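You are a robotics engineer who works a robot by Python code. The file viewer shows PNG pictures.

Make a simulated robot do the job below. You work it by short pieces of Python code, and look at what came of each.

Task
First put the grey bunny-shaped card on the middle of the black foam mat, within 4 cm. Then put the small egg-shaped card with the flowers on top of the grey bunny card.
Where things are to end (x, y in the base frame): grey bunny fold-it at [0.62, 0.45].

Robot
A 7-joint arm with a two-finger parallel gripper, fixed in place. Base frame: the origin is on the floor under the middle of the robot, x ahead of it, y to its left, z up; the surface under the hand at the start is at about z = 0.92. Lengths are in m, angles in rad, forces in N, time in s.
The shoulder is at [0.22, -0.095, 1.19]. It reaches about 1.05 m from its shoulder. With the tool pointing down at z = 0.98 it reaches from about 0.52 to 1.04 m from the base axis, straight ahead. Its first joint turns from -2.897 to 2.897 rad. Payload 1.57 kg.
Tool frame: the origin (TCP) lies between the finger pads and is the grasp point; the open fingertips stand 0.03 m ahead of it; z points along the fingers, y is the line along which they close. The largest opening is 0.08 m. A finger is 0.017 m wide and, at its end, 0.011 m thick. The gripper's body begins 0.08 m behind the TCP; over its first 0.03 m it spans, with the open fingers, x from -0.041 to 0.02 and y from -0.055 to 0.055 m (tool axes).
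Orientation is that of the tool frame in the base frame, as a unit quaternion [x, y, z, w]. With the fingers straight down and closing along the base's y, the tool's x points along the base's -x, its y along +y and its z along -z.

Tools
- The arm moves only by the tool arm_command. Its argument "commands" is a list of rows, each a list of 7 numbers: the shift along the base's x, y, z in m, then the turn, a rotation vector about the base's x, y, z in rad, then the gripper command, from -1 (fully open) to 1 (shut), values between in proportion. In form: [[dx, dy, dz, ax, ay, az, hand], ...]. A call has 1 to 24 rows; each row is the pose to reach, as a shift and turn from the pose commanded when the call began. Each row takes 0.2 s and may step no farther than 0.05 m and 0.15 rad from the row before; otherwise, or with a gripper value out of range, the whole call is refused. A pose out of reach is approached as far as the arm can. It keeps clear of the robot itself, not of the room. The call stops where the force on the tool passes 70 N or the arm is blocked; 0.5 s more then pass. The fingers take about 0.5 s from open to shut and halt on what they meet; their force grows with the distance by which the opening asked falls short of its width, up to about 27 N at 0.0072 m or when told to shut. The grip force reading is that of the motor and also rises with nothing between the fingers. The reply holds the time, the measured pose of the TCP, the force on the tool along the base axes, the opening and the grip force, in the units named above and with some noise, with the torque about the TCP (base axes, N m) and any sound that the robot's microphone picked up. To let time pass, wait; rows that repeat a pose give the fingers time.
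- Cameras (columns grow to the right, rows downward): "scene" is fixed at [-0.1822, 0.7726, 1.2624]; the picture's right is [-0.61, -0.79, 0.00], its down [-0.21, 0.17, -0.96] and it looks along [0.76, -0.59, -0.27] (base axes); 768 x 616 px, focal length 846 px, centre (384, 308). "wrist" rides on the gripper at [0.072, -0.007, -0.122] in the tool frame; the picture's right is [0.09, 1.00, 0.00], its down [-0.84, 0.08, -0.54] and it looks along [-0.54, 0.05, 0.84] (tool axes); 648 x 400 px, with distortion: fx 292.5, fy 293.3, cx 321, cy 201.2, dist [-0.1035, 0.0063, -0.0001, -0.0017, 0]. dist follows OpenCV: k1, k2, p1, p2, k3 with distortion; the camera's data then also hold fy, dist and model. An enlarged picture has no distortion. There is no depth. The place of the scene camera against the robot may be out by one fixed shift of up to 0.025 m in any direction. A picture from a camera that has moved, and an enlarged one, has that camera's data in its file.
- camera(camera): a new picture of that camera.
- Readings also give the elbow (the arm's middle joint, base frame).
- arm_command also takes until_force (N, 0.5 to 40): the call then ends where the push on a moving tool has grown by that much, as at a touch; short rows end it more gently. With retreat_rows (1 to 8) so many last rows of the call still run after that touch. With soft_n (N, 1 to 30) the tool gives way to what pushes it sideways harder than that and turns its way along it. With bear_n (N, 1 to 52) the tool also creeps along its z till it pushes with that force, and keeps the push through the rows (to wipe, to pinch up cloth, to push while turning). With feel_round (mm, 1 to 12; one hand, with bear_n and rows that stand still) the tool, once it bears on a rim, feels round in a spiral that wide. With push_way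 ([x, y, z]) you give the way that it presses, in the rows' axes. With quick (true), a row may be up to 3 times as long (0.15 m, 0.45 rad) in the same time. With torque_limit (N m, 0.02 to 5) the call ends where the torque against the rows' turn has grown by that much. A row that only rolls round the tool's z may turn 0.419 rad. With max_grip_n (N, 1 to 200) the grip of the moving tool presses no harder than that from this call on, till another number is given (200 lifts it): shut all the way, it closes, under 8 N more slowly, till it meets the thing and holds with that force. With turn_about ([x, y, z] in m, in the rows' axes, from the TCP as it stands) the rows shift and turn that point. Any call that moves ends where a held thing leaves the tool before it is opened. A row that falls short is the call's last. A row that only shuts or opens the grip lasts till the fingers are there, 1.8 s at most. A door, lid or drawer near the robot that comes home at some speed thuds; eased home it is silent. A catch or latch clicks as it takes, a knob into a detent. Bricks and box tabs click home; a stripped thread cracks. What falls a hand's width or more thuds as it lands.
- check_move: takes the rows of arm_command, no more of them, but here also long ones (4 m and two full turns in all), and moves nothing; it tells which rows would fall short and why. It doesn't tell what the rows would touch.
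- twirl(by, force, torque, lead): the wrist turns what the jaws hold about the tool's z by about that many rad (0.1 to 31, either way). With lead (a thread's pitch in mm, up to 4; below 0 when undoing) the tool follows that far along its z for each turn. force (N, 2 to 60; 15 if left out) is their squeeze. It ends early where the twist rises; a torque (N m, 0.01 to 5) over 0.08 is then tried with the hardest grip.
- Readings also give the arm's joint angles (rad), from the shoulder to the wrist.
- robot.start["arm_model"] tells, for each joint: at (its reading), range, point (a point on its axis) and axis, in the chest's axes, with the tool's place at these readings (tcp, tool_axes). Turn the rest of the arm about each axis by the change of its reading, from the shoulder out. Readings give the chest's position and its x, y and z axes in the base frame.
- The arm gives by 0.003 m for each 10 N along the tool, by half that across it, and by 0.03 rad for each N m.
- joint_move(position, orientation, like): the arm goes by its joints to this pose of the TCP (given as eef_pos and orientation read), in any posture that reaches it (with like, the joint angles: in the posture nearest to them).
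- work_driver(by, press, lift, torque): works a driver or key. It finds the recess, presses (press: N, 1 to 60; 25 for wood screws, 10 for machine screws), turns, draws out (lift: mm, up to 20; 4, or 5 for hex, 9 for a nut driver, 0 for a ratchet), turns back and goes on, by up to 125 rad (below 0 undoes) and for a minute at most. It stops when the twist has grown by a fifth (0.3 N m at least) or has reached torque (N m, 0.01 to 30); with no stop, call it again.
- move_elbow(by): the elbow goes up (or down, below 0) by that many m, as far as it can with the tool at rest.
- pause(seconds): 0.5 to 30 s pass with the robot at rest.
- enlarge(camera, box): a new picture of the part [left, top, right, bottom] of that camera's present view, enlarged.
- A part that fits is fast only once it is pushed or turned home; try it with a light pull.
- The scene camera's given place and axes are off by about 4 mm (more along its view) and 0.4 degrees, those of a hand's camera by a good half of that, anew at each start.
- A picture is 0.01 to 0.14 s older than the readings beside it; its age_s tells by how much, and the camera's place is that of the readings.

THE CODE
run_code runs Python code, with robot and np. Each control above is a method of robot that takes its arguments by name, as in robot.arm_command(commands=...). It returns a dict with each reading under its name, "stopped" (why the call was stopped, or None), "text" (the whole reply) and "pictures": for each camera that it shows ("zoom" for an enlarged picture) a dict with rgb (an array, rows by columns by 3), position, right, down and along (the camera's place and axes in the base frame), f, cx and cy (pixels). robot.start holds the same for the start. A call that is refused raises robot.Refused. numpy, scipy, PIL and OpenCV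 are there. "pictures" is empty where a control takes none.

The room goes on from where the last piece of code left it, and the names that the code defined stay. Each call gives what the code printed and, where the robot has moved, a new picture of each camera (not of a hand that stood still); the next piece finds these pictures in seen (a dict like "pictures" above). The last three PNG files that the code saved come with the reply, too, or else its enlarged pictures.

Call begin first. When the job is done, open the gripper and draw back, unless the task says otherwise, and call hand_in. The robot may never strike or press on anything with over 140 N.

Request:
begin()

```text
The code runs in /workdir/runs/start0.
t: 0.0
eef_pos: [0.49, 0.3162, 1.1425]
orientation: [0.001, 1.0, 0.0, 0.001]
contact_force: [-0.1, 0.0, -0.4]
torque: [0.0, -0.02, 0.03]
gripper_width: 0.0797
grasp_force: 0.0
joint angles: [-0.997, 0.314, -0.002, 1.972, -0.265, 0.997, 0.728]
elbow: [0.3141, 0.0495, 1.589]
chest position: [0.22, 0.0004, 1.1889]
chest axes: [[1.0, 0.0, -0.0008], [0.0, 1.0, -0.0002], [0.0008, 0.0002, 1.0]]
at 0 s; pictures: scene, wrist
```

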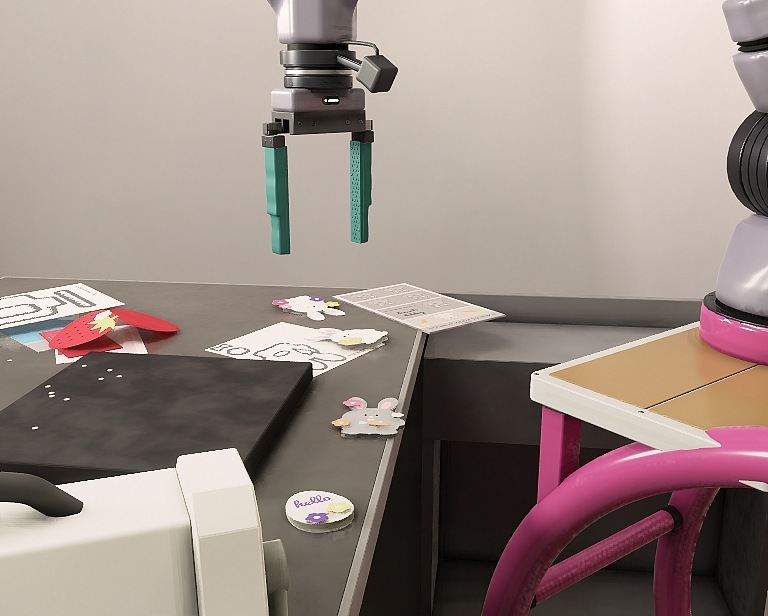

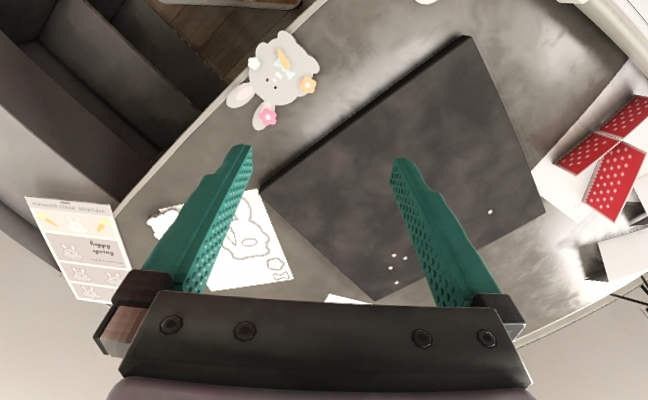

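```python
import pprint
for k,v in robot.start.items():
    if k=='pictures':
        for c,p in v.items():
            print(c,{a:b for a,b in p.items() if a!='rgb'})
    else: print(k,v)
from PIL import Image
r=robot.enlarge(camera='scene',box=[300,370,428,470]); Image.fromarray(r['pictures']['zoom']['rgb']).save('a.png')
print({a:b for a,b in r['pictures']['zoom'].items() if a!='rgb'})
r=robot.enlarge(camera='scene',box=[260,460,388,560]); Image.fromarray(r['pictures']['zoom']['rgb']).save('b.png')
r=robot.enlarge(camera='wrist',box=[190,10,370,150]); Image.fromarray(r['pictures']['zoom']['rgb']).save('c.png')
```

```text
stopped None
text t: 0.0
eef_pos: [0.49, 0.3162, 1.1425]
orientation: [0.001, 1.0, 0.0, 0.001]
contact_force: [-0.1, 0.0, -0.4]
torque: [0.0, -0.02, 0.03]
gripper_width: 0.0797
grasp_force: 0.0
joint angles: [-0.997, 0.314, -0.002, 1.972, -0.265, 0.997, 0.728]
elbow: [0.3141, 0.0495, 1.589]
chest position: [0.22, 0.0004, 1.1889]
chest axes: [[1.0, 0.0, -0.0008], [0.0, 1.0, -0.0002], [0.0008, 0.0002, 1.0]]
t 0.0
eef_pos [0.49, 0.3162, 1.1425]
orientation [0.001, 1.0, 0.0, 0.001]
contact_force [-0.1, 0.0, -0.4]
torque [0.0, -0.02, 0.03]
gripper_width 0.0797
grasp_force 0.0
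joint angles [-0.997, 0.314, -0.002, 1.972, -0.265, 0.997, 0.728]
elbow [0.3141, 0.0495, 1.589]
chest position [0.22, 0.0004, 1.1889]
chest axes [[1.0, 0.0, -0.0008], [0.0, 1.0, -0.0002], [0.0008, 0.0002, 1.0]]
scene {'position': array([-0.1822,  0.7726,  1.2624]), 'right': array([-0.6115, -0.7913,  0.    ]), 'down': array([-0.2149,  0.1661, -0.9624]), 'along': array([ 0.7615, -0.5885, -0.2716]), 'f': 846.2, 'cx': 384.0, 'cy': 308.0, 'age_s': 0.108}
wrist {'position': array([0.4161, 0.3088, 1.2644]), 'right': array([-0.0915,  0.9958, -0.0013]), 'down': array([0.8372, 0.0776, 0.5413]), 'along': array([ 0.5391,  0.0485, -0.8408]), 'f': 292.5, 'cx': 321.0, 'cy': 201.2, 'fy': 293.3, 'dist': array([-1.035e-01,  6.300e-03, -1.000e-04, -1.700e-03,  0.000e+00]), 'model': 'radial', 'age_s': 0.104}
arm_model {'at': [-0.99571, 0.31503, -0.00244, 1.97275, -0.26512, 0.99711, 0.7271], 'range': [[-2.86234, 2.86234], [-1.46608, 2.05949], [-2.56563, 2.56563], [0.03491, 2.56563], [-2.86234, 2.86234], [-2.86234, 2.86234], [-3.00197, 3.00197]], 'point': [[-0.0008, -0.0952, -0.1494], [-0.0009, -0.0953, 0.0006], [0.0209, -0.0614, 0.1246], [0.093, 0.0499, 0.4014], [0.1584, 0.1501, 0.351], [0.2664, 0.3156, 0.1789], [0.2665, 0.3156, 0.1089]], 'axis': [[0.0008, 0.0002, -1.0], [-0.8392, 0.5439, -0.0005], [0.1677, 0.2597, 0.951], [-0.8379, 0.5458, -0.0013], [0.4124, 0.6315, -0.6566], [-0.5751, 0.6471, -0.5006], [0.001, 0.0002, -1.0]], 'slides': [False, False, False, False, False, False, False], 'tcp': [0.2667, 0.3157, -0.0461], 'tool_axes': [[-1.0, 0.0001, -0.001], [0.0001, 1.0, 0.0002], [0.001, 0.0002, -1.0]]}
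{'position': array([-0.1822,  0.7726,  1.2624]), 'right': array([-0.6115, -0.7913,  0.    ]), 'down': array([-0.2149,  0.1661, -0.9624]), 'along': array([ 0.7615, -0.5885, -0.2716]), 'f': 5077.3, 'cx': 504.0, 'cy': -364.0, 'age_s': 0.108}
at 0 s; pictures: a.png, b.png, c.png
```

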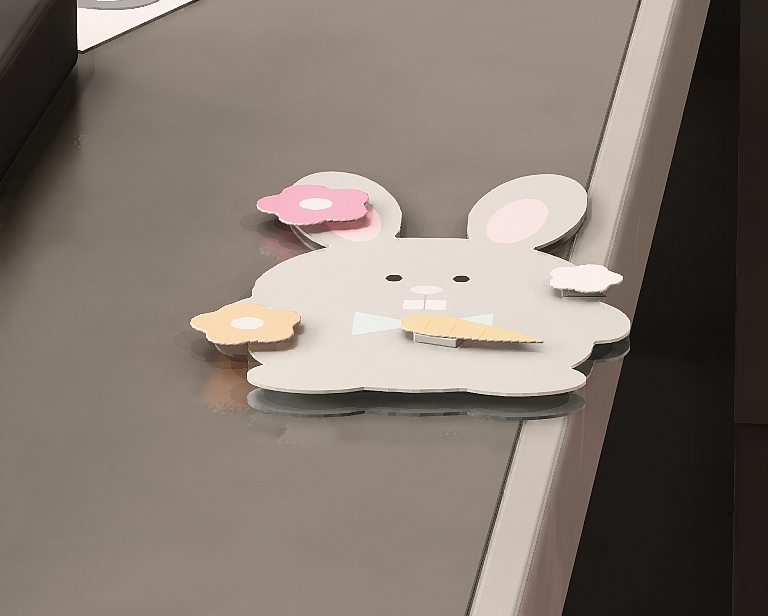

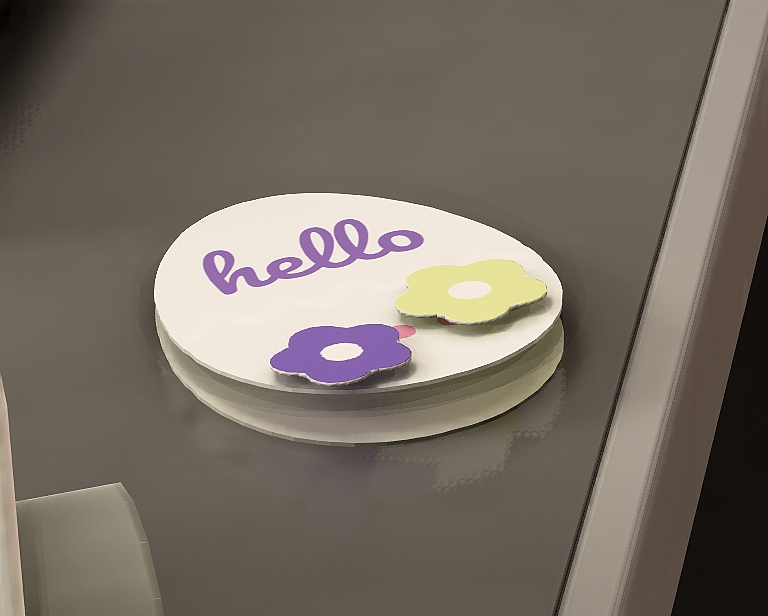

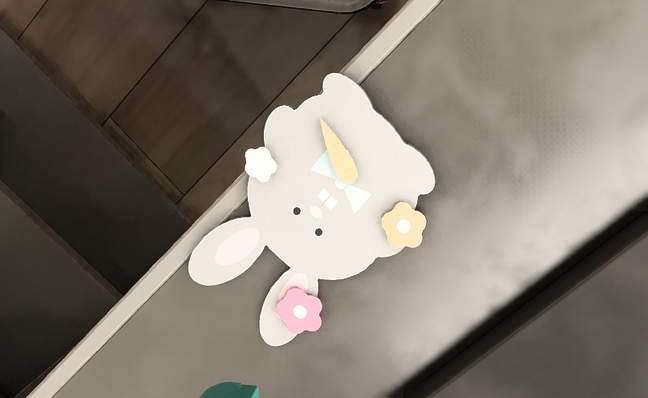

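```python
import cv2
from scipy.spatial.transform import Rotation as Rot
np.set_printoptions(precision=4,suppress=True)
def ray(p,u,v):
    if 'dist' in p and p.get('dist') is not None:
        K=np.array([[p['f'],0,p['cx']],[0,p.get('fy',p['f']),p['cy']],[0,0,1]])
        xy=cv2.undistortPointsIter(np.array([[[u,v]]],float),K,np.array(p['dist']),None,None,(3,100,1e-9))[0,0]
    else:
        xy=[(u-p['cx'])/p['f'],(v-p['cy'])/p.get('fy',p['f'])]
    d=xy[0]*np.array(p['right'])+xy[1]*np.array(p['down'])+np.array(p['along'])
    return np.array(p['position']),d/np.linalg.norm(d)
def onz(p,u,v,z):
    o,d=ray(p,u,v); return o+d*(z-o[2])/d[2]
def tri(*rs):
    A=np.zeros((3,3));b=np.zeros(3)
    for o,d in rs:
        M=np.eye(3)-np.outer(d,d);A+=M;b+=M@o
    x=np.linalg.solve(A,b)
    return x,[float(np.linalg.norm(np.cross(x-o,d))) for o,d in rs]
def proj(p,X):
    X=np.array(X)-p['position']; x=X@p['right']/(X@p['along']); y=X@p['down']/(X@p['along'])
    if 'dist' in p:
        k1,k2,p1,p2,k3=p['dist']; r2=x*x+y*y; s=1+k1*r2+k2*r2*r2
        x,y=x*s+2*p1*x*y+p2*(r2+2*x*x), y*s+p1*(r2+2*y*y)+2*p2*x*y
    return np.array([p['f']*x+p['cx'],p.get('fy',p['f'])*y+p['cy']])
def zoom(cam,box,name=None):
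    p=robot.enlarge(camera=cam,box=[int(b) for b in box])['pictures']['zoom']
    if name: Image.fromarray(p['rgb']).save(name)
    return p
S0=robot.start['pictures']['scene'];W0=robot.start['pictures']['wrist']
za=zoom('scene',[300,370,428,470]); zb=zoom('scene',[260,460,388,560]); zc=zoom('wrist',[190,10,370,150])
print({a:b for a,b in zc.items() if a!='rgb'})
for n,a,c in [('pink',(315,204),(300,312)),('orange',(247,323),(404,226)),('eyeL',(394,278),(318,232)),('eyeR',(461,279),(297,211)),('white',(586,278),(261,163)),('carrot tip',(543,342),(321,118))]:
    print(n,*tri(ray(za,*a),ray(zc,*c)))
for n,a,c in [('matcorner near',(311,363),(260,190)),('mat far',(88,353),(375,300)),('table corner',(427,333),(113,211))]:
    print(n,*tri(ray(S0,*a),ray(W0,*c)))
for z in (0.90,0.92):
    print(z,onz(zb,360,290,z), [onz(W0,*q,z+0.02) for q in [(260,190),(375,300),(546,212),(471,36)]])
```

```text
{'position': array([0.4161, 0.3088, 1.2644]), 'right': array([-0.0915,  0.9958, -0.0013]), 'down': array([0.8372, 0.0776, 0.5413]), 'along': array([ 0.5391,  0.0485, -0.8408]), 'f': 757.6, 'cx': 438.5, 'cy': 530.6, 'age_s': 0.104}
pink [0.5335 0.2568 0.9033] [0.005710658470575546, 0.005710658470575515]
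orange [0.4892 0.3035 0.9068] [0.005330486078625665, 0.005330486078625569]
eyeL [0.4964 0.2655 0.9034] [0.006060777693409455, 0.006060777693409621]
eyeR [0.4883 0.2563 0.9037] [0.006206578585869463, 0.006206578585869638]
white [0.4699 0.242  0.9068] [0.006490269817507442, 0.006490269817507314]
carrot tip [0.4504 0.2673 0.9078] [0.006270684248086153, 0.006270684248085927]
matcorner near [0.6306 0.2482 0.9203] [0.006031790600379978, 0.006031790600380059]
mat far [0.8461 0.4487 0.9171] [0.0011998008038661442, 0.001199800803866316]
table corner [0.7061 0.0001 0.8941] [0.005629514003855888, 0.005629514003855952]
0.9 [0.3689 0.4163 0.9   ] [array([0.6265, 0.2437, 0.92  ]), array([0.8408, 0.4465, 0.92  ]), array([0.6245, 0.6772, 0.92  ]), array([0.411 , 0.4711, 0.92  ])]
0.92 [0.3385 0.4359 0.92  ] [array([0.6143, 0.2474, 0.94  ]), array([0.8162, 0.4385, 0.94  ]), array([0.6124, 0.6558, 0.94  ]), array([0.4113, 0.4617, 0.94  ])]
at 0 s; pictures: 005_zoom.png, 006_zoom.png, 007_zoom.png
```

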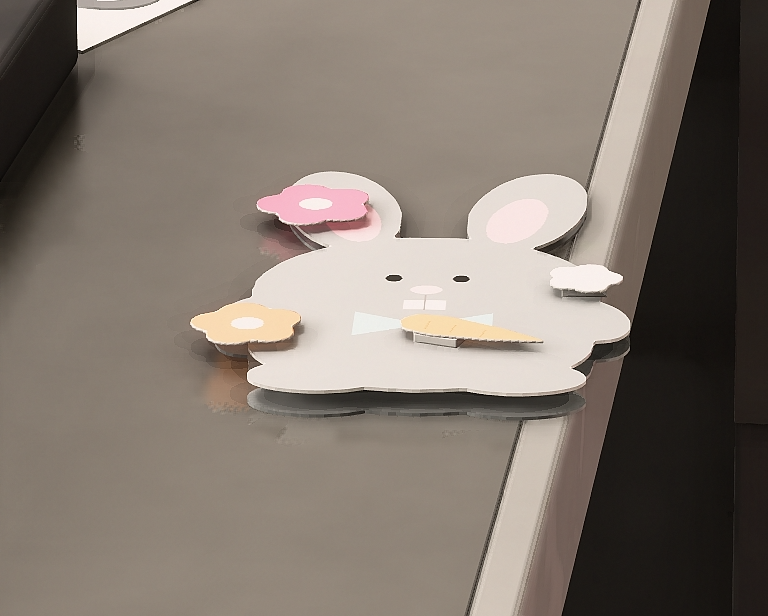

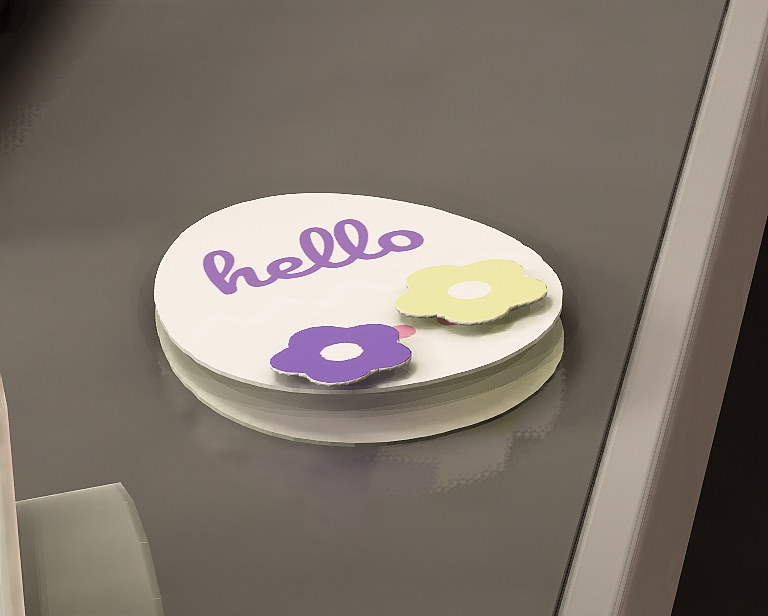

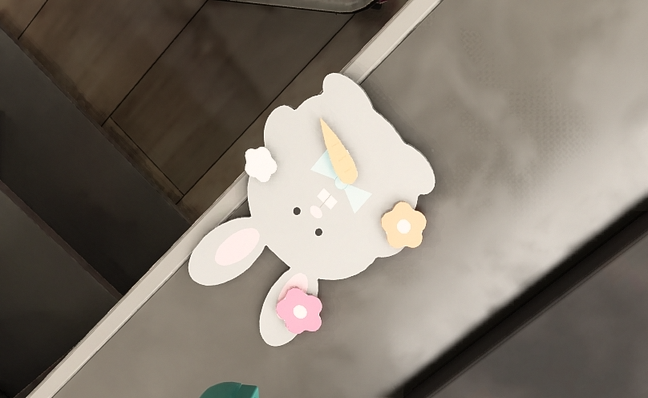

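```python
ST={'p':np.array([0.49,0.3162,1.1425]),'R':Rot.from_quat([0.001,1,0,0.001]),'g':-1.0}
def brief(r):
    print('t',r['t'],'pos',r['eef_pos'],'q',r['orientation'],'F',r['contact_force'],'T',r['torque'],'w',r['gripper_width'],'gf',r['grasp_force'],'stop',r['stopped'])
    extra=[l for l in r['text'].split('\n') if not l.split(':')[0] in ('t','eef_pos','orientation','contact_force','torque','gripper_width','grasp_force','joint angles','elbow','chest position','chest axes')]
    if extra: print('   ',extra)
def rows_to(p,R,g,step=0.03,rstep=0.1,hold=1):
    dp=np.array(p)-ST['p']; rv=(R*ST['R'].inv()).as_rotvec()
    n=max(1,int(np.ceil(max(np.linalg.norm(dp)/step,np.linalg.norm(rv)/rstep))))
    return [list(dp*i/n)+list(rv*i/n)+[g] for i in range(1,n+1)]+[list(dp)+list(rv)+[g]]*hold
def go(p=None,R=None,g=None,step=0.03,rstep=0.1,hold=1,quiet=False,**kw):
    p=ST['p'].copy() if p is None else np.array(p,float); R=ST['R'] if R is None else R; g=ST['g'] if g is None else g
    while True:
        rows=rows_to(p,R,g,step,rstep,hold)
        part=rows[:24]
        r=robot.arm_command(commands=[[float(x) for x in w] for w in part],**kw)
        ST['g']=g; ST['r']=r
        if r['stopped']:
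            ST['p']=np.array(r['eef_pos']); ST['R']=Rot.from_quat(r['orientation']); break
        l=np.array(part[-1]); ST['p']=ST['p']+l[:3]; ST['R']=Rot.from_rotvec(l[3:6])*ST['R']
        if len(rows)<=24: break
    if not quiet: brief(r)
    return r
def down(yaw=0):  # yaw (deg) about base z from the default
    return Rot.from_euler('z',yaw,degrees=True)*Rot.from_quat([0,1,0,0])
def chk(p,R):
    dp=np.array(p)-ST['p']; rv=(R*ST['R'].inv()).as_rotvec()
    r=robot.check_move(commands=[[float(x) for x in list(dp)+list(rv)+[ST['g']]]]); print(r['text'])
    return r
chk([0.45,0.27,1.0],down(0))
r=go([0.45,0.27,1.0],down(0))
W1=r['pictures']['wrist']
print(r['joint angles'],r['elbow'])
c=proj(W1,[0.485,0.268,0.904]);print(c)
z1=zoom('wrist',[c[0]-130,c[1]-80,c[0]+130,c[1]+80],'a.png')
```

```text
every row is in reach
t 2.5 pos [0.4473, 0.2694, 1.0006] q [0.001, 1.0, 0.0, 0.0] F [0.9, -0.1, 0.4] T [0.01, -0.03, 0.01] w 0.0797 gf 0.1 stop None
    ["joints allow a turn about the tool's z of: [4.363, -4.712]"]
Traceback (most recent call last):
  File "code3", line 32, in <module>
    W1=r['pictures']['wrist']
       ~~~~~~~~~~~~~^^^^^^^^^
KeyError: 'wrist'
at 2 s; pictures: scene, wrist
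```

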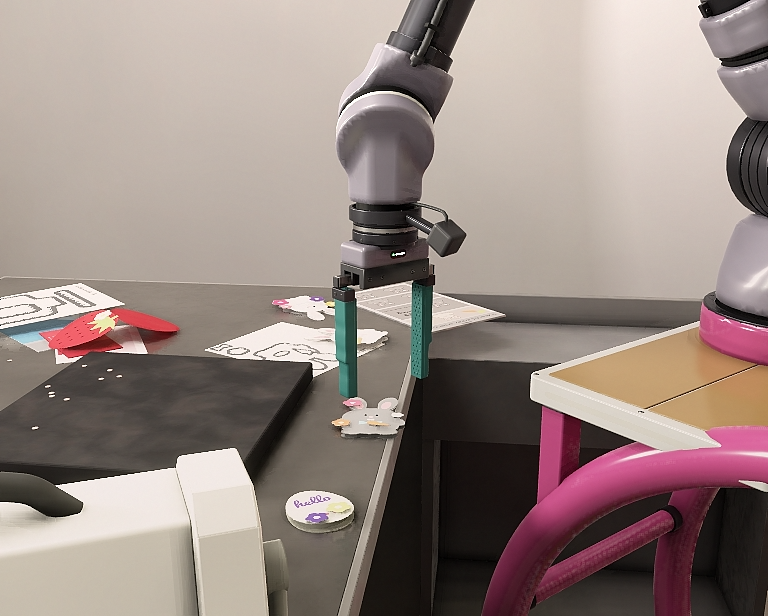

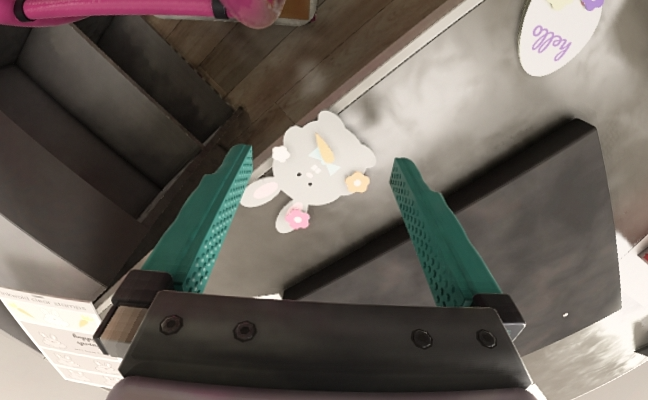

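```python
def cam(c='wrist'): return robot.camera(camera=c)['pictures'][c]
r=robot.pause(seconds=0.5); brief(r); print(r['joint angles'],r['elbow'])
W1=cam()
z1=zoom('wrist',[220,100,400,245],'a.png')
print({a:b for a,b in z1.items() if a!='rgb'}, z1['rgb'].shape)
```

```text
t 3.0 pos [0.4473, 0.2693, 1.0005] q [0.001, 1.0, 0.0, 0.0] F [0.0, -0.4, 0.3] T [0.03, -0.02, -0.02] w 0.0797 gf 0.0 stop None
    ['mean force: [0.14, -0.08, 0.43]']
[-1.009, 0.466, 0.005, 2.246, -0.131, 0.499, 0.892] [0.343, 0.1002, 1.5611]
{'position': array([0.3755, 0.2639, 1.1243]), 'right': array([-0.0918,  0.9958,  0.0006]), 'down': array([0.8377, 0.0769, 0.5407]), 'along': array([ 0.5383,  0.0501, -0.8413]), 'f': 787.9, 'cx': 354.4, 'cy': 278.5, 'age_s': 0.104} (398, 648, 3)
at 3 s; pictures: scene, wrist, a.png
```

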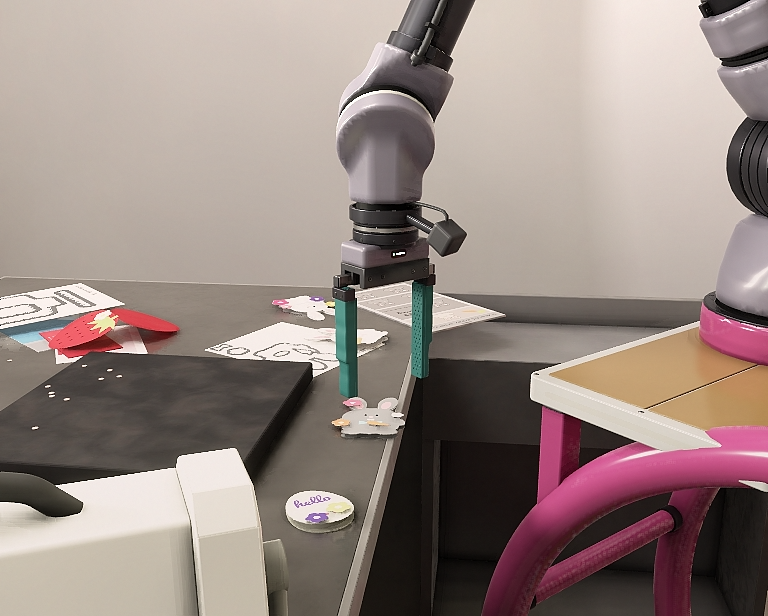

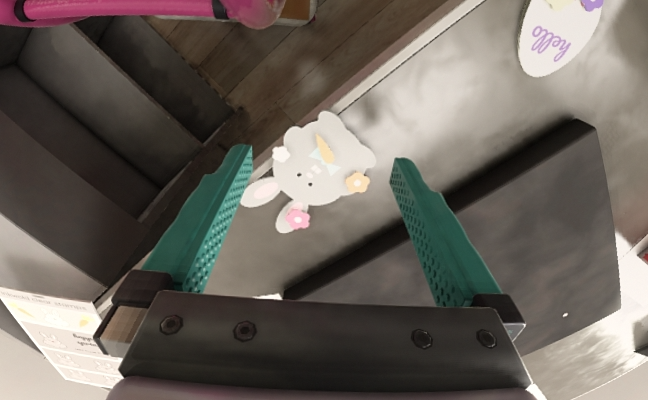

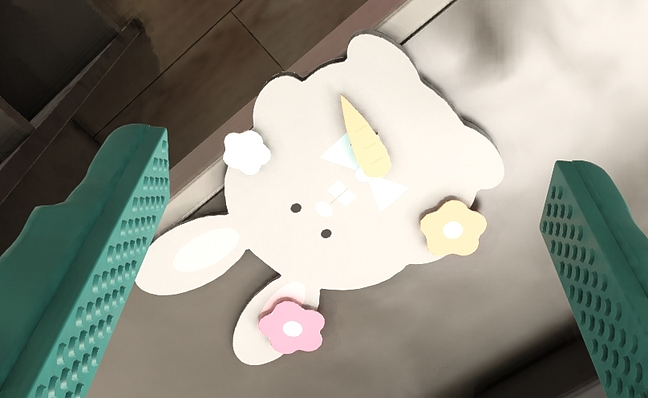

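```python
r=go([0.42,0.37,1.02],down(0),hold=3)
W2=cam()
c=proj(W2,[0.485,0.268,0.904]);print(c)
z2=zoom('wrist',[c[0]-90,c[1]-72,c[0]+90,c[1]+72],'a.png')
c=proj(W2,[0.369,0.416,0.904]);print(c)
z2e=zoom('wrist',[c[0]-80,max(0,c[1]-60),c[0]+80,max(0,c[1]-60)+120],'b.png')
```

```text
t 4.5 pos [0.4174, 0.3692, 1.0208] q [0.001, 1.0, -0.001, 0.0] F [-0.2, 0.5, -1.1] T [0.01, 0.02, -0.01] w 0.0797 gf 0.1 stop None
    ['mean force: [-0.23, 0.3, -0.06]', "joints allow a turn about the tool's z of: [4.189, -4.712]"]
[208.9264 180.0545]
[388.7213  63.6265]
at 5 s; pictures: scene, wrist, a.png, b.png
```

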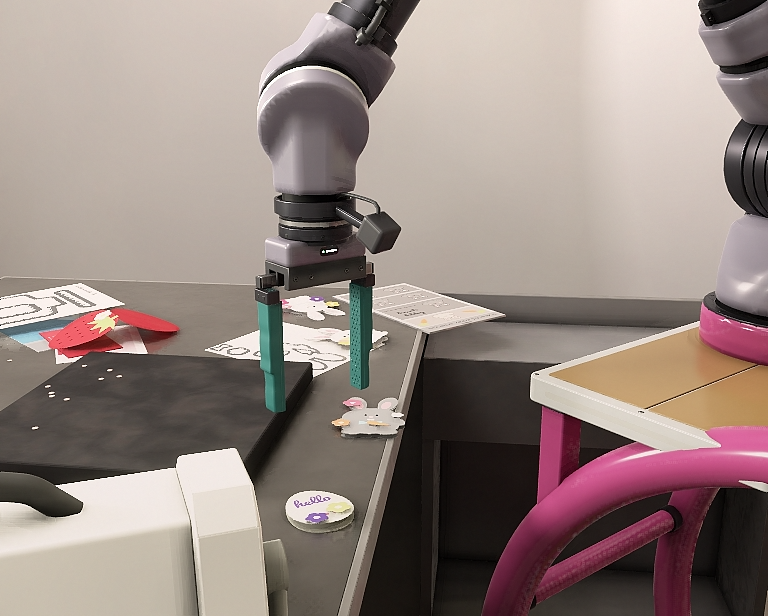

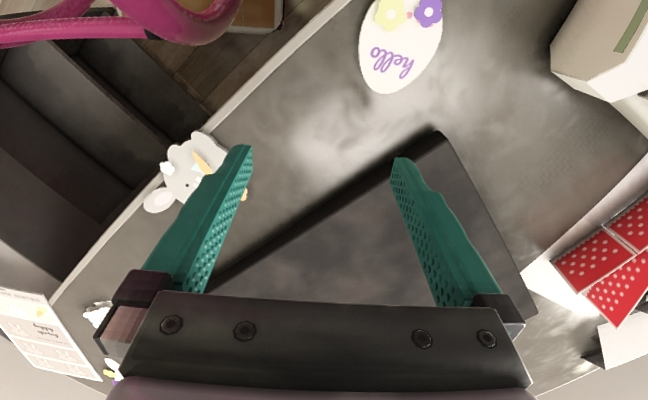

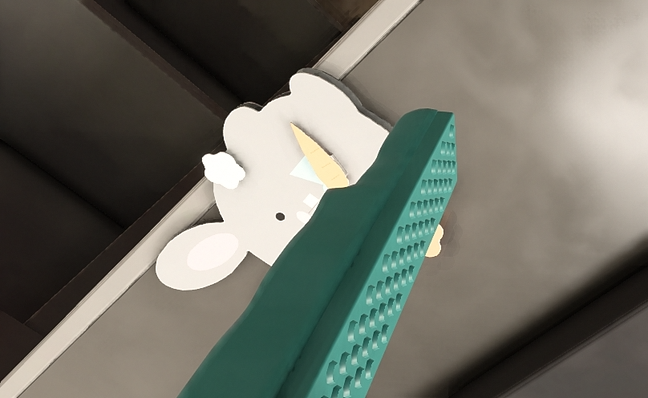

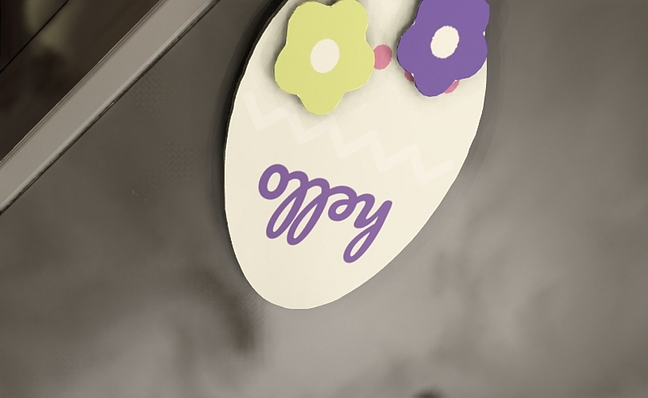

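```python
print('eyeR',*tri(ray(zc,297,211),ray(z1,296,208),ray(z2,280,216)))
print('carrot',*tri(ray(zc,321,118),ray(z1,341,94),ray(z2,291,123)))
print('white',*tri(ray(zc,261,163),ray(z1,247,152),ray(z2,224,170)))
print('eyeR',*tri(ray(z1,296,208),ray(z2,280,216)))
print('carrot',*tri(ray(z1,341,94),ray(z2,291,123)))
print('mat corner',*tri(ray(W0,471,36),ray(W1,594,126),ray(W2,447,138)))
def topdown(p,x0,x1,y0,y1,z,s=4000,grid=0.01,name=None):
    # picture: up = +x, left = +y
    H=int((x1-x0)*s);Wd=int((y1-y0)*s)
    xs=x1-(np.arange(H)+.5)/s; ys=y1-(np.arange(Wd)+.5)/s
    X=np.stack([np.repeat(xs[:,None],Wd,1),np.repeat(ys[None],H,0),np.full((H,Wd),z)],-1).reshape(-1,3)
    uv=proj(p,X).reshape(2,H,Wd).astype(np.float32)
    im=cv2.remap(np.ascontiguousarray(p['rgb']),uv[0],uv[1],cv2.INTER_CUBIC)
    if grid:
        ov=im.copy()
        for x in np.arange(np.ceil(x0/grid)*grid,x1,grid):
            v=int((x1-x)*s); cv2.line(ov,(0,v),(Wd,v),(0,160,255),1); cv2.putText(im,'%.2f'%x,(0,v-1),0,0.35,(255,0,0),1);cv2.putText(ov,'%.2f'%x,(0,v-1),0,0.35,(255,0,0),1)
        for y in np.arange(np.ceil(y0/grid)*grid,y1,grid):
            u=int((y1-y)*s); cv2.line(ov,(u,0),(u,H),(0,160,255),1); cv2.putText(im,'%.2f'%y,(u+1,10),0,0.35,(255,0,0),1);cv2.putText(ov,'%.2f'%y,(u+1,10),0,0.35,(255,0,0),1)
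        im=cv2.addWeighted(im,0.7,ov,0.3,0)
    if name: Image.fromarray(im).save(name)
    return im
topdown(z1,0.42,0.57,0.20,0.35,0.905,5000,name='a.png')
topdown(zc,0.42,0.57,0.20,0.35,0.905,5000,name='b.png')
topdown(W0,0.3,0.9,0.1,0.75,0.92,1200,0.05,name='c.png');
```

```text
eyeR [0.4802 0.256  0.9255] [0.0011688086454878137, 0.001120777211293553, 0.000608691197633517]
carrot [0.4447 0.2661 0.929 ] [0.0010534659203790741, 0.000920711396168076, 0.0004573169873909955]
white [0.4631 0.2422 0.9281] [0.001197155457173519, 0.0010530254035322412, 0.00048676844572394847]
eyeR [0.479  0.257  0.9273] [0.0005363714772031893, 0.0005363714772032471]
carrot [0.444  0.2669 0.9302] [0.00039011144219957964, 0.0003901114421994468]
mat corner [0.4109 0.4609 0.9427] [0.0005443696076790323, 0.0005556471727429031, 0.0007344481413386994]
at 5 s; pictures: a.png, b.png, c.png
```

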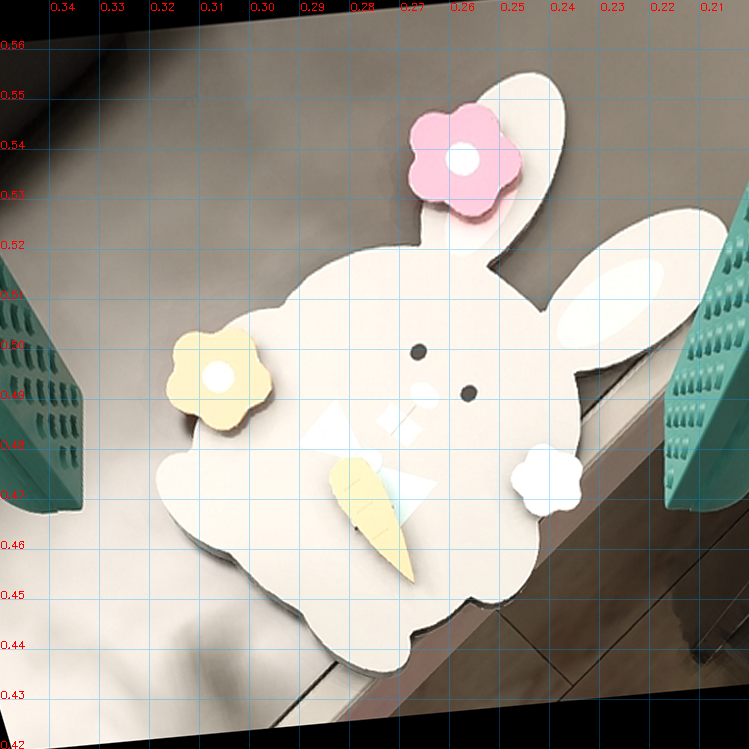

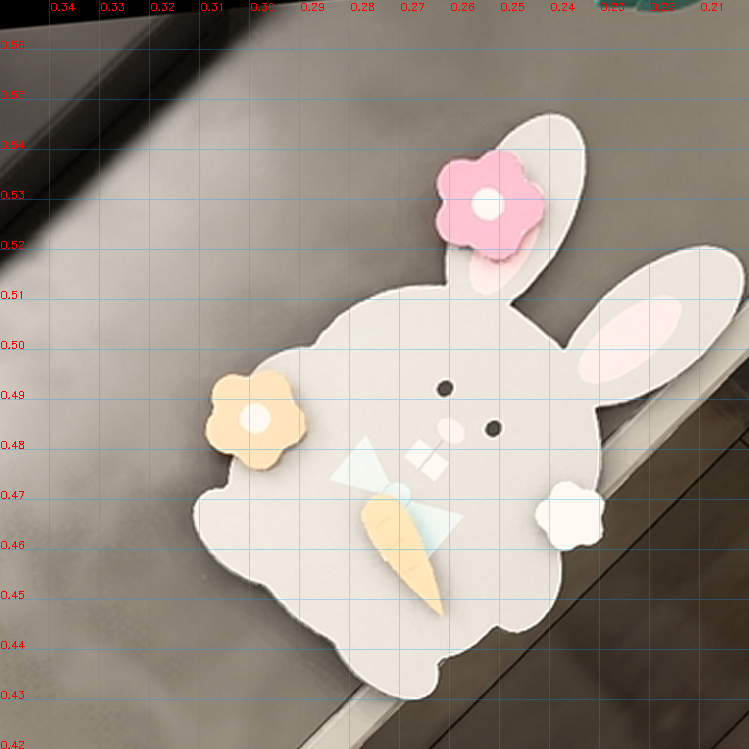

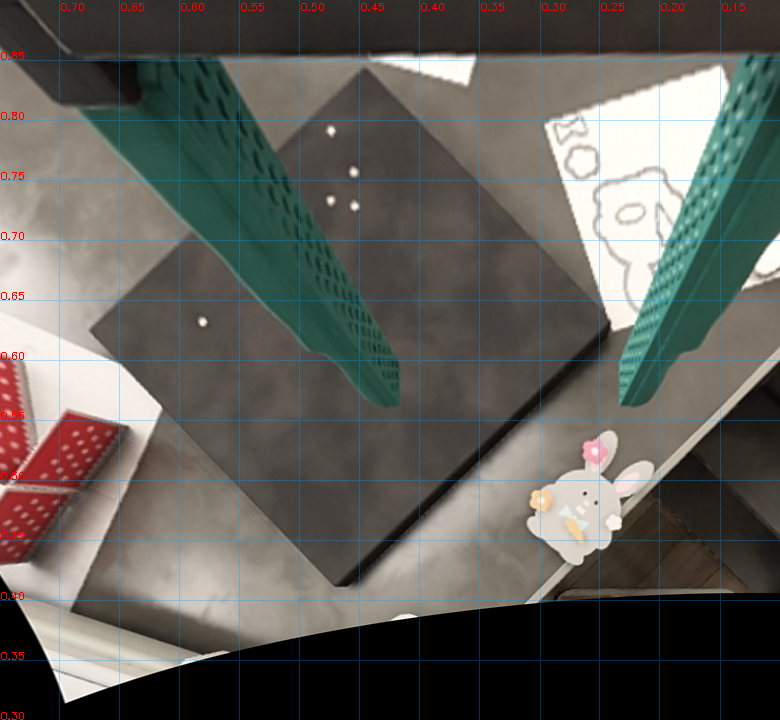

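```python
topdown(z1,0.41,0.55,0.20,0.34,0.926,5500,name='a.png')
topdown(zc,0.41,0.55,0.20,0.34,0.926,5500,name='b.png')
cs=[onz(W0,*q,0.943) for q in [(260,190),(375,300),(546,212),(471,36)]]
print(cs,np.mean(cs,0))
topdown(W2,0.25,0.6,0.2,0.7,0.925,1800,0.05,name='c.png');
```

```text
[array([0.6124, 0.248 , 0.943 ]), array([0.8125, 0.4373, 0.943 ]), array([0.6106, 0.6526, 0.943 ]), array([0.4113, 0.4603, 0.943 ])] [0.6117 0.4496 0.943 ]
at 5 s; pictures: a.png, b.png, c.png
```

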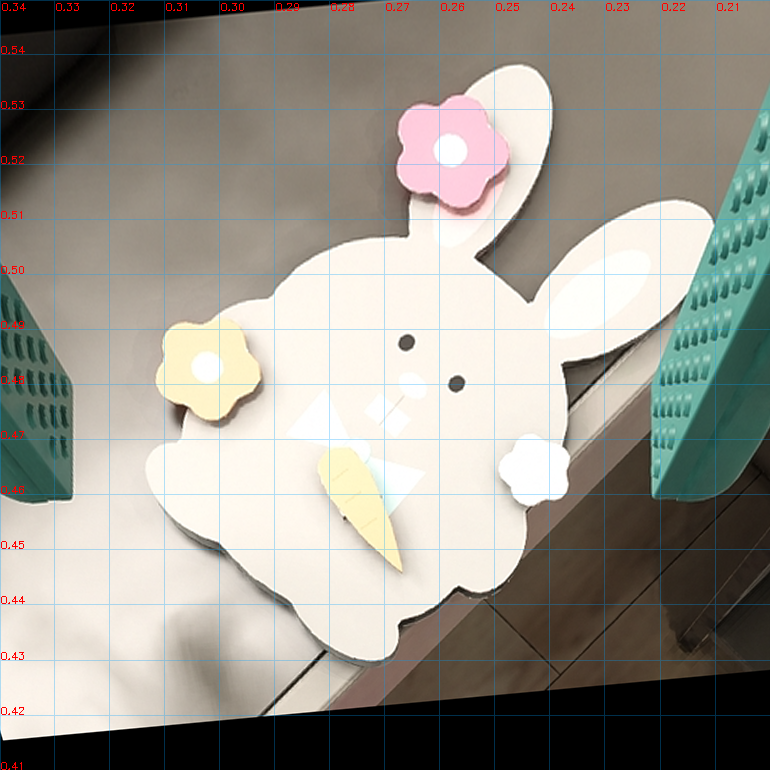

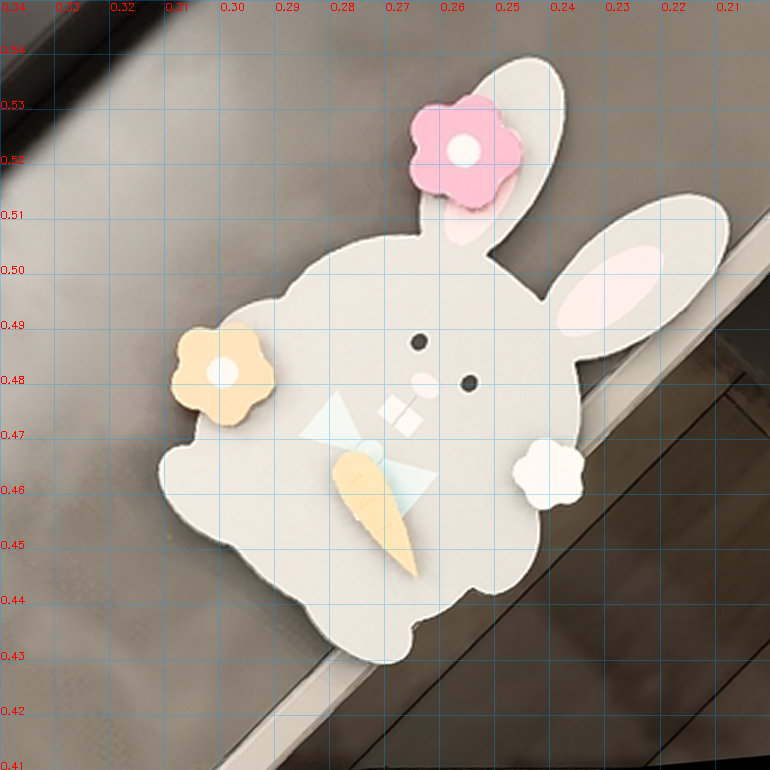

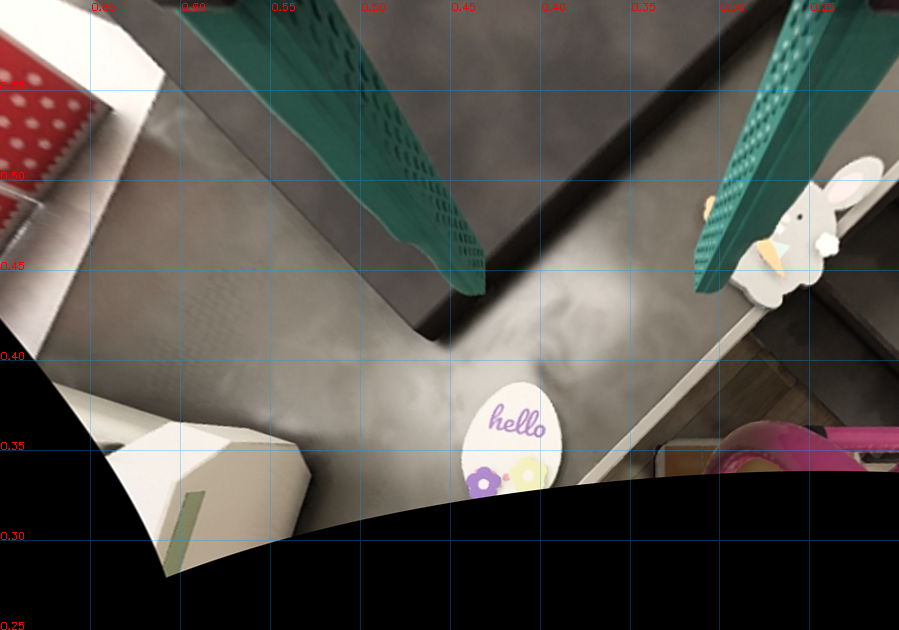

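```python
print(W1['position'],W2['position'])
chk([0.483,0.266,0.99],down(-40))
r=go([0.483,0.266,0.99],down(-40),hold=3)
W3=cam(); print(W3['position'], Rot.from_quat(r['orientation']).inv().apply(W3['position']-r['eef_pos']))
print(r['joint angles'])
z3=zoom('wrist',[220,60,420,220],'a.png')
zs=zoom('scene',[290,340,450,468],'b.png')
def topdown_r(p,c,yaw,z,half=0.06,s=6000,grid=0.005,name=None):
    # picture up = direction yaw (deg), left = yaw+90
    a=np.array([np.cos(np.radians(yaw)),np.sin(np.radians(yaw)),0]); b=np.array([-a[1],a[0],0])
    N=int(2*half*s); t=half-(np.arange(N)+.5)/s
    X=(np.array([c[0],c[1],z])+t[:,None,None]*a+t[None,:,None]*b).reshape(-1,3)
    uv=proj(p,X).reshape(2,N,N).astype(np.float32)
    im=cv2.remap(np.ascontiguousarray(p['rgb']),uv[0],uv[1],cv2.INTER_CUBIC); ov=im.copy()
    for k in range(-int(half/grid),int(half/grid)+1):
        v=int((half-k*grid)*s); col=(255,0,0) if k==0 else (0,160,255)
        cv2.line(ov,(0,v),(N,v),col,1);cv2.line(ov,(v,0),(v,N),col,1)
        if k%2==0:
            for m in (im,ov):
                cv2.putText(m,'%d'%round(k*grid*1000),(0,v-1),0,0.4,(255,0,0),1);cv2.putText(m,'%d'%round(k*grid*1000),(v+1,12),0,0.4,(255,0,0),1)
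    im=cv2.addWeighted(im,0.75,ov,0.25,0)
    if name: Image.fromarray(im).save(name)
    return im
topdown_r(z3,[0.48,0.266],-40,0.926,name='c.png');
```

```text
[0.3755 0.2639 1.1243] [0.3447 0.3618 1.1442]
every row is in reach
t 6.6 pos [0.4796, 0.2662, 0.9913] q [0.342, 0.94, -0.003, -0.001] F [0.2, -0.2, -0.3] T [0.01, -0.04, 0.02] w 0.0797 gf 0.1 stop None
    ['mean force: [-0.01, 0.19, -0.12]', "joints allow a turn about the tool's z of: [3.84, -5.411]"]
[0.42   0.308  1.1134] [ 0.0725 -0.007  -0.1221]
[-1.086, 0.513, -0.164, 2.203, 0.061, 0.511, 1.337]
at 7 s; pictures: scene, wrist, a.png, b.png, c.png
```

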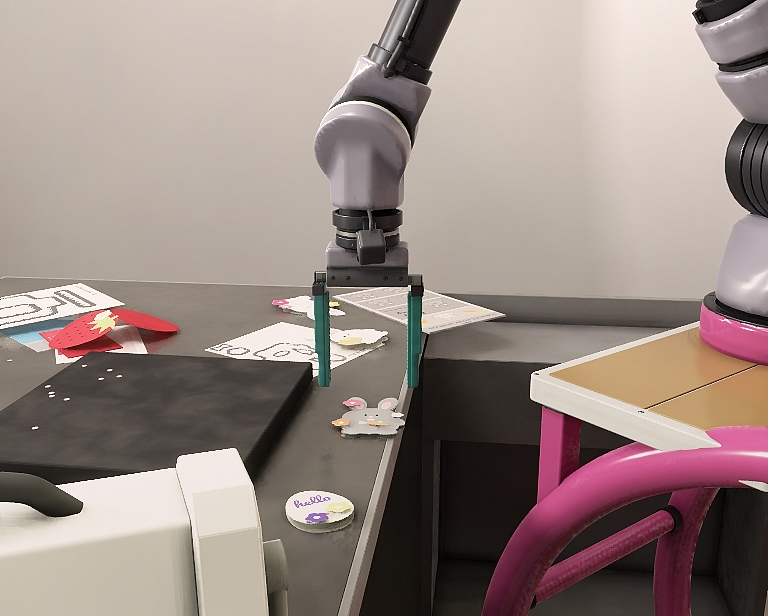

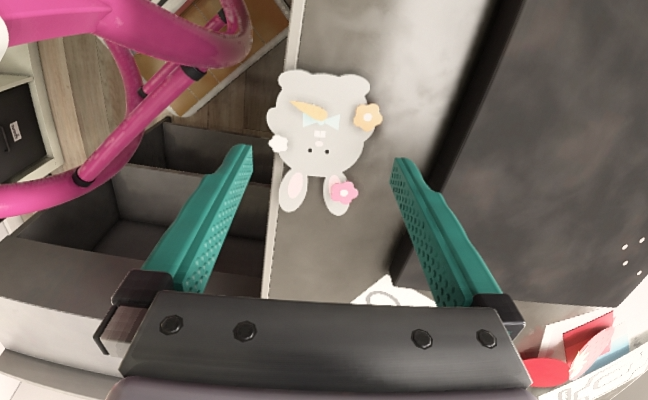

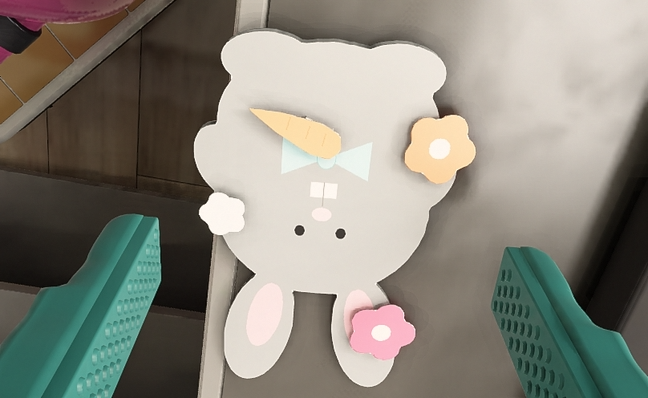

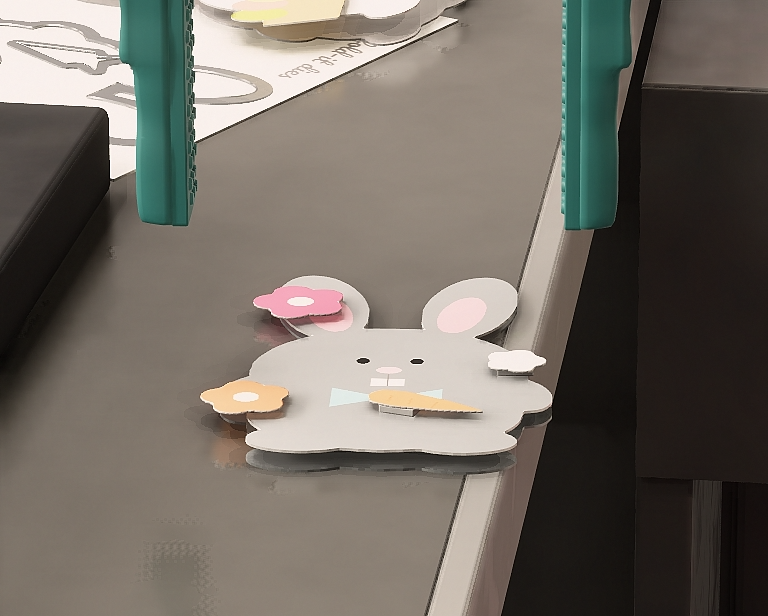

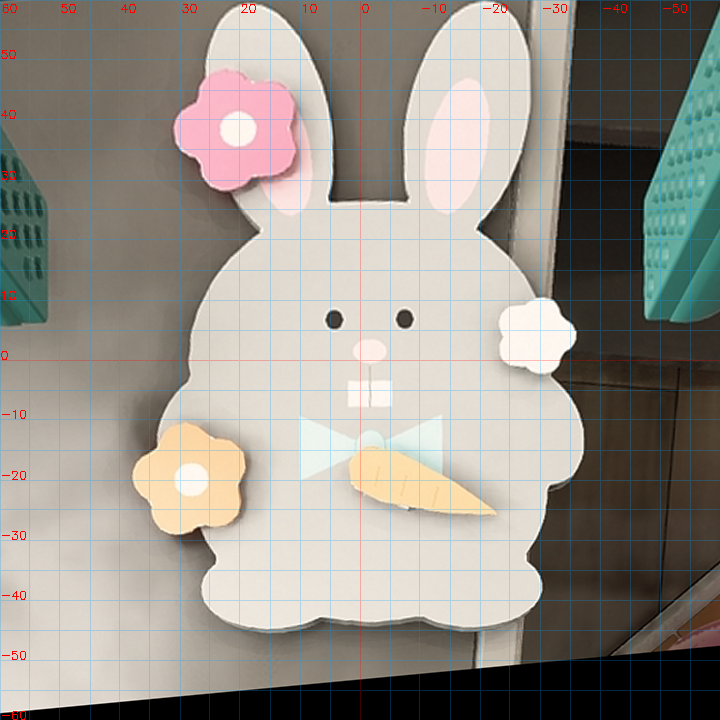

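```python
A=np.array([np.cos(np.radians(-40)),np.sin(np.radians(-40)),0]); B=np.array([-A[1],A[0],0]); O=np.array([0.48,0.266,0])
def loc(X): X=np.array(X)-O; return np.array([X@A,X@B,X[2]])*1000
print('tcp',loc(r['eef_pos']))
for q in [(159,217),(161,278),(506,247),(492,305)]:
    print(q,loc(onz(z3,*q,r['eef_pos'][2]-0.03)))
zl=zoom('wrist',[215,130,285,200],'a.png'); zr=zoom('wrist',[370,140,440,210],'b.png')
print('eyeR',*tri(ray(zc,297,211),ray(z1,296,208),ray(z2,280,216),ray(z3,299.5,230.5)))
print('eyeL',*tri(ray(zc,318,232),ray(z1,326,233.5),ray(z3,340.5,233.5)))
print('orange',*tri(ray(zc,404,226),ray(z1,453,230),ray(z3,440,149)))
```

```text
tcp [ -0.435   -0.1039 991.3   ]
(159, 217) [ -8.3368 -39.4993 961.3   ]
(161, 278) [  7.3243 -39.5672 961.3   ]
(506, 247) [ -8.5407  41.3436 961.3   ]
(492, 305) [  7.0264  41.4955 961.3   ]
eyeR [0.4804 0.2559 0.9254] [0.0010806931228293135, 0.001173536572294447, 0.0007164414188820077, 0.00042129042663739143]
eyeL [0.4872 0.2652 0.9278] [0.0012438472411044296, 0.0010438728503654937, 0.0002774238815052667]
orange [0.4808 0.3007 0.9317] [0.0007439267431886351, 0.0008875017781576126, 0.0002917381443717711]
at 7 s; pictures: a.png, b.png
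```

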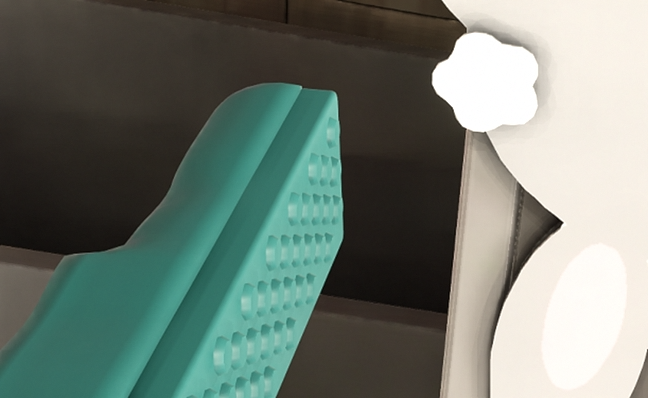

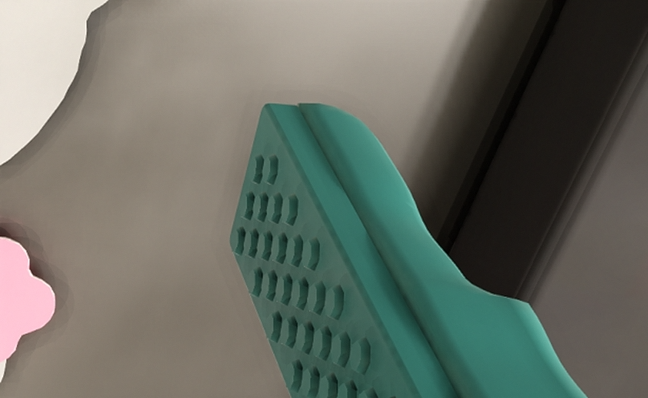

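```python
def gom(p,R=None,n=2,tol=0.0005,**kw):
    p=np.array(p,float)
    off=ST['p']-np.array(ST['r']['eef_pos'])
    r=go(p+np.clip(off,-0.005,0.005),R,hold=3,quiet=True,**kw)
    for i in range(n):
        e=p-np.array(r['eef_pos'])
        if r['stopped'] or np.linalg.norm(e)<tol: break
        r=go(ST['p']+e,hold=3,quiet=True)
    brief(r); return r
P=O+A*(-0.0055)+B*(-0.0026)
r=gom([P[0],P[1],0.966],step=0.01)
print(loc(r['eef_pos']))
z4=zoom('wrist',[220,70,420,230],'a.png')
zs=zoom('scene',[305,370,433,470],'b.png')
topdown_r(z4,[0.48,0.266],-40,0.926,name='c.png');
```

```text
t 9.7 pos [0.4752, 0.2681, 0.9651] q [0.341, 0.94, -0.002, 0.0] F [0.0, -0.3, 0.8] T [-0.02, -0.01, -0.03] w 0.0797 gf 0.1 stop None
    ['mean force: [-0.46, 0.16, 0.18]', "joints allow a turn about the tool's z of: [3.665, -5.411]"]
[ -5.0269  -1.4767 965.1   ]
at 10 s; pictures: scene, wrist, a.png, b.png, c.png
```

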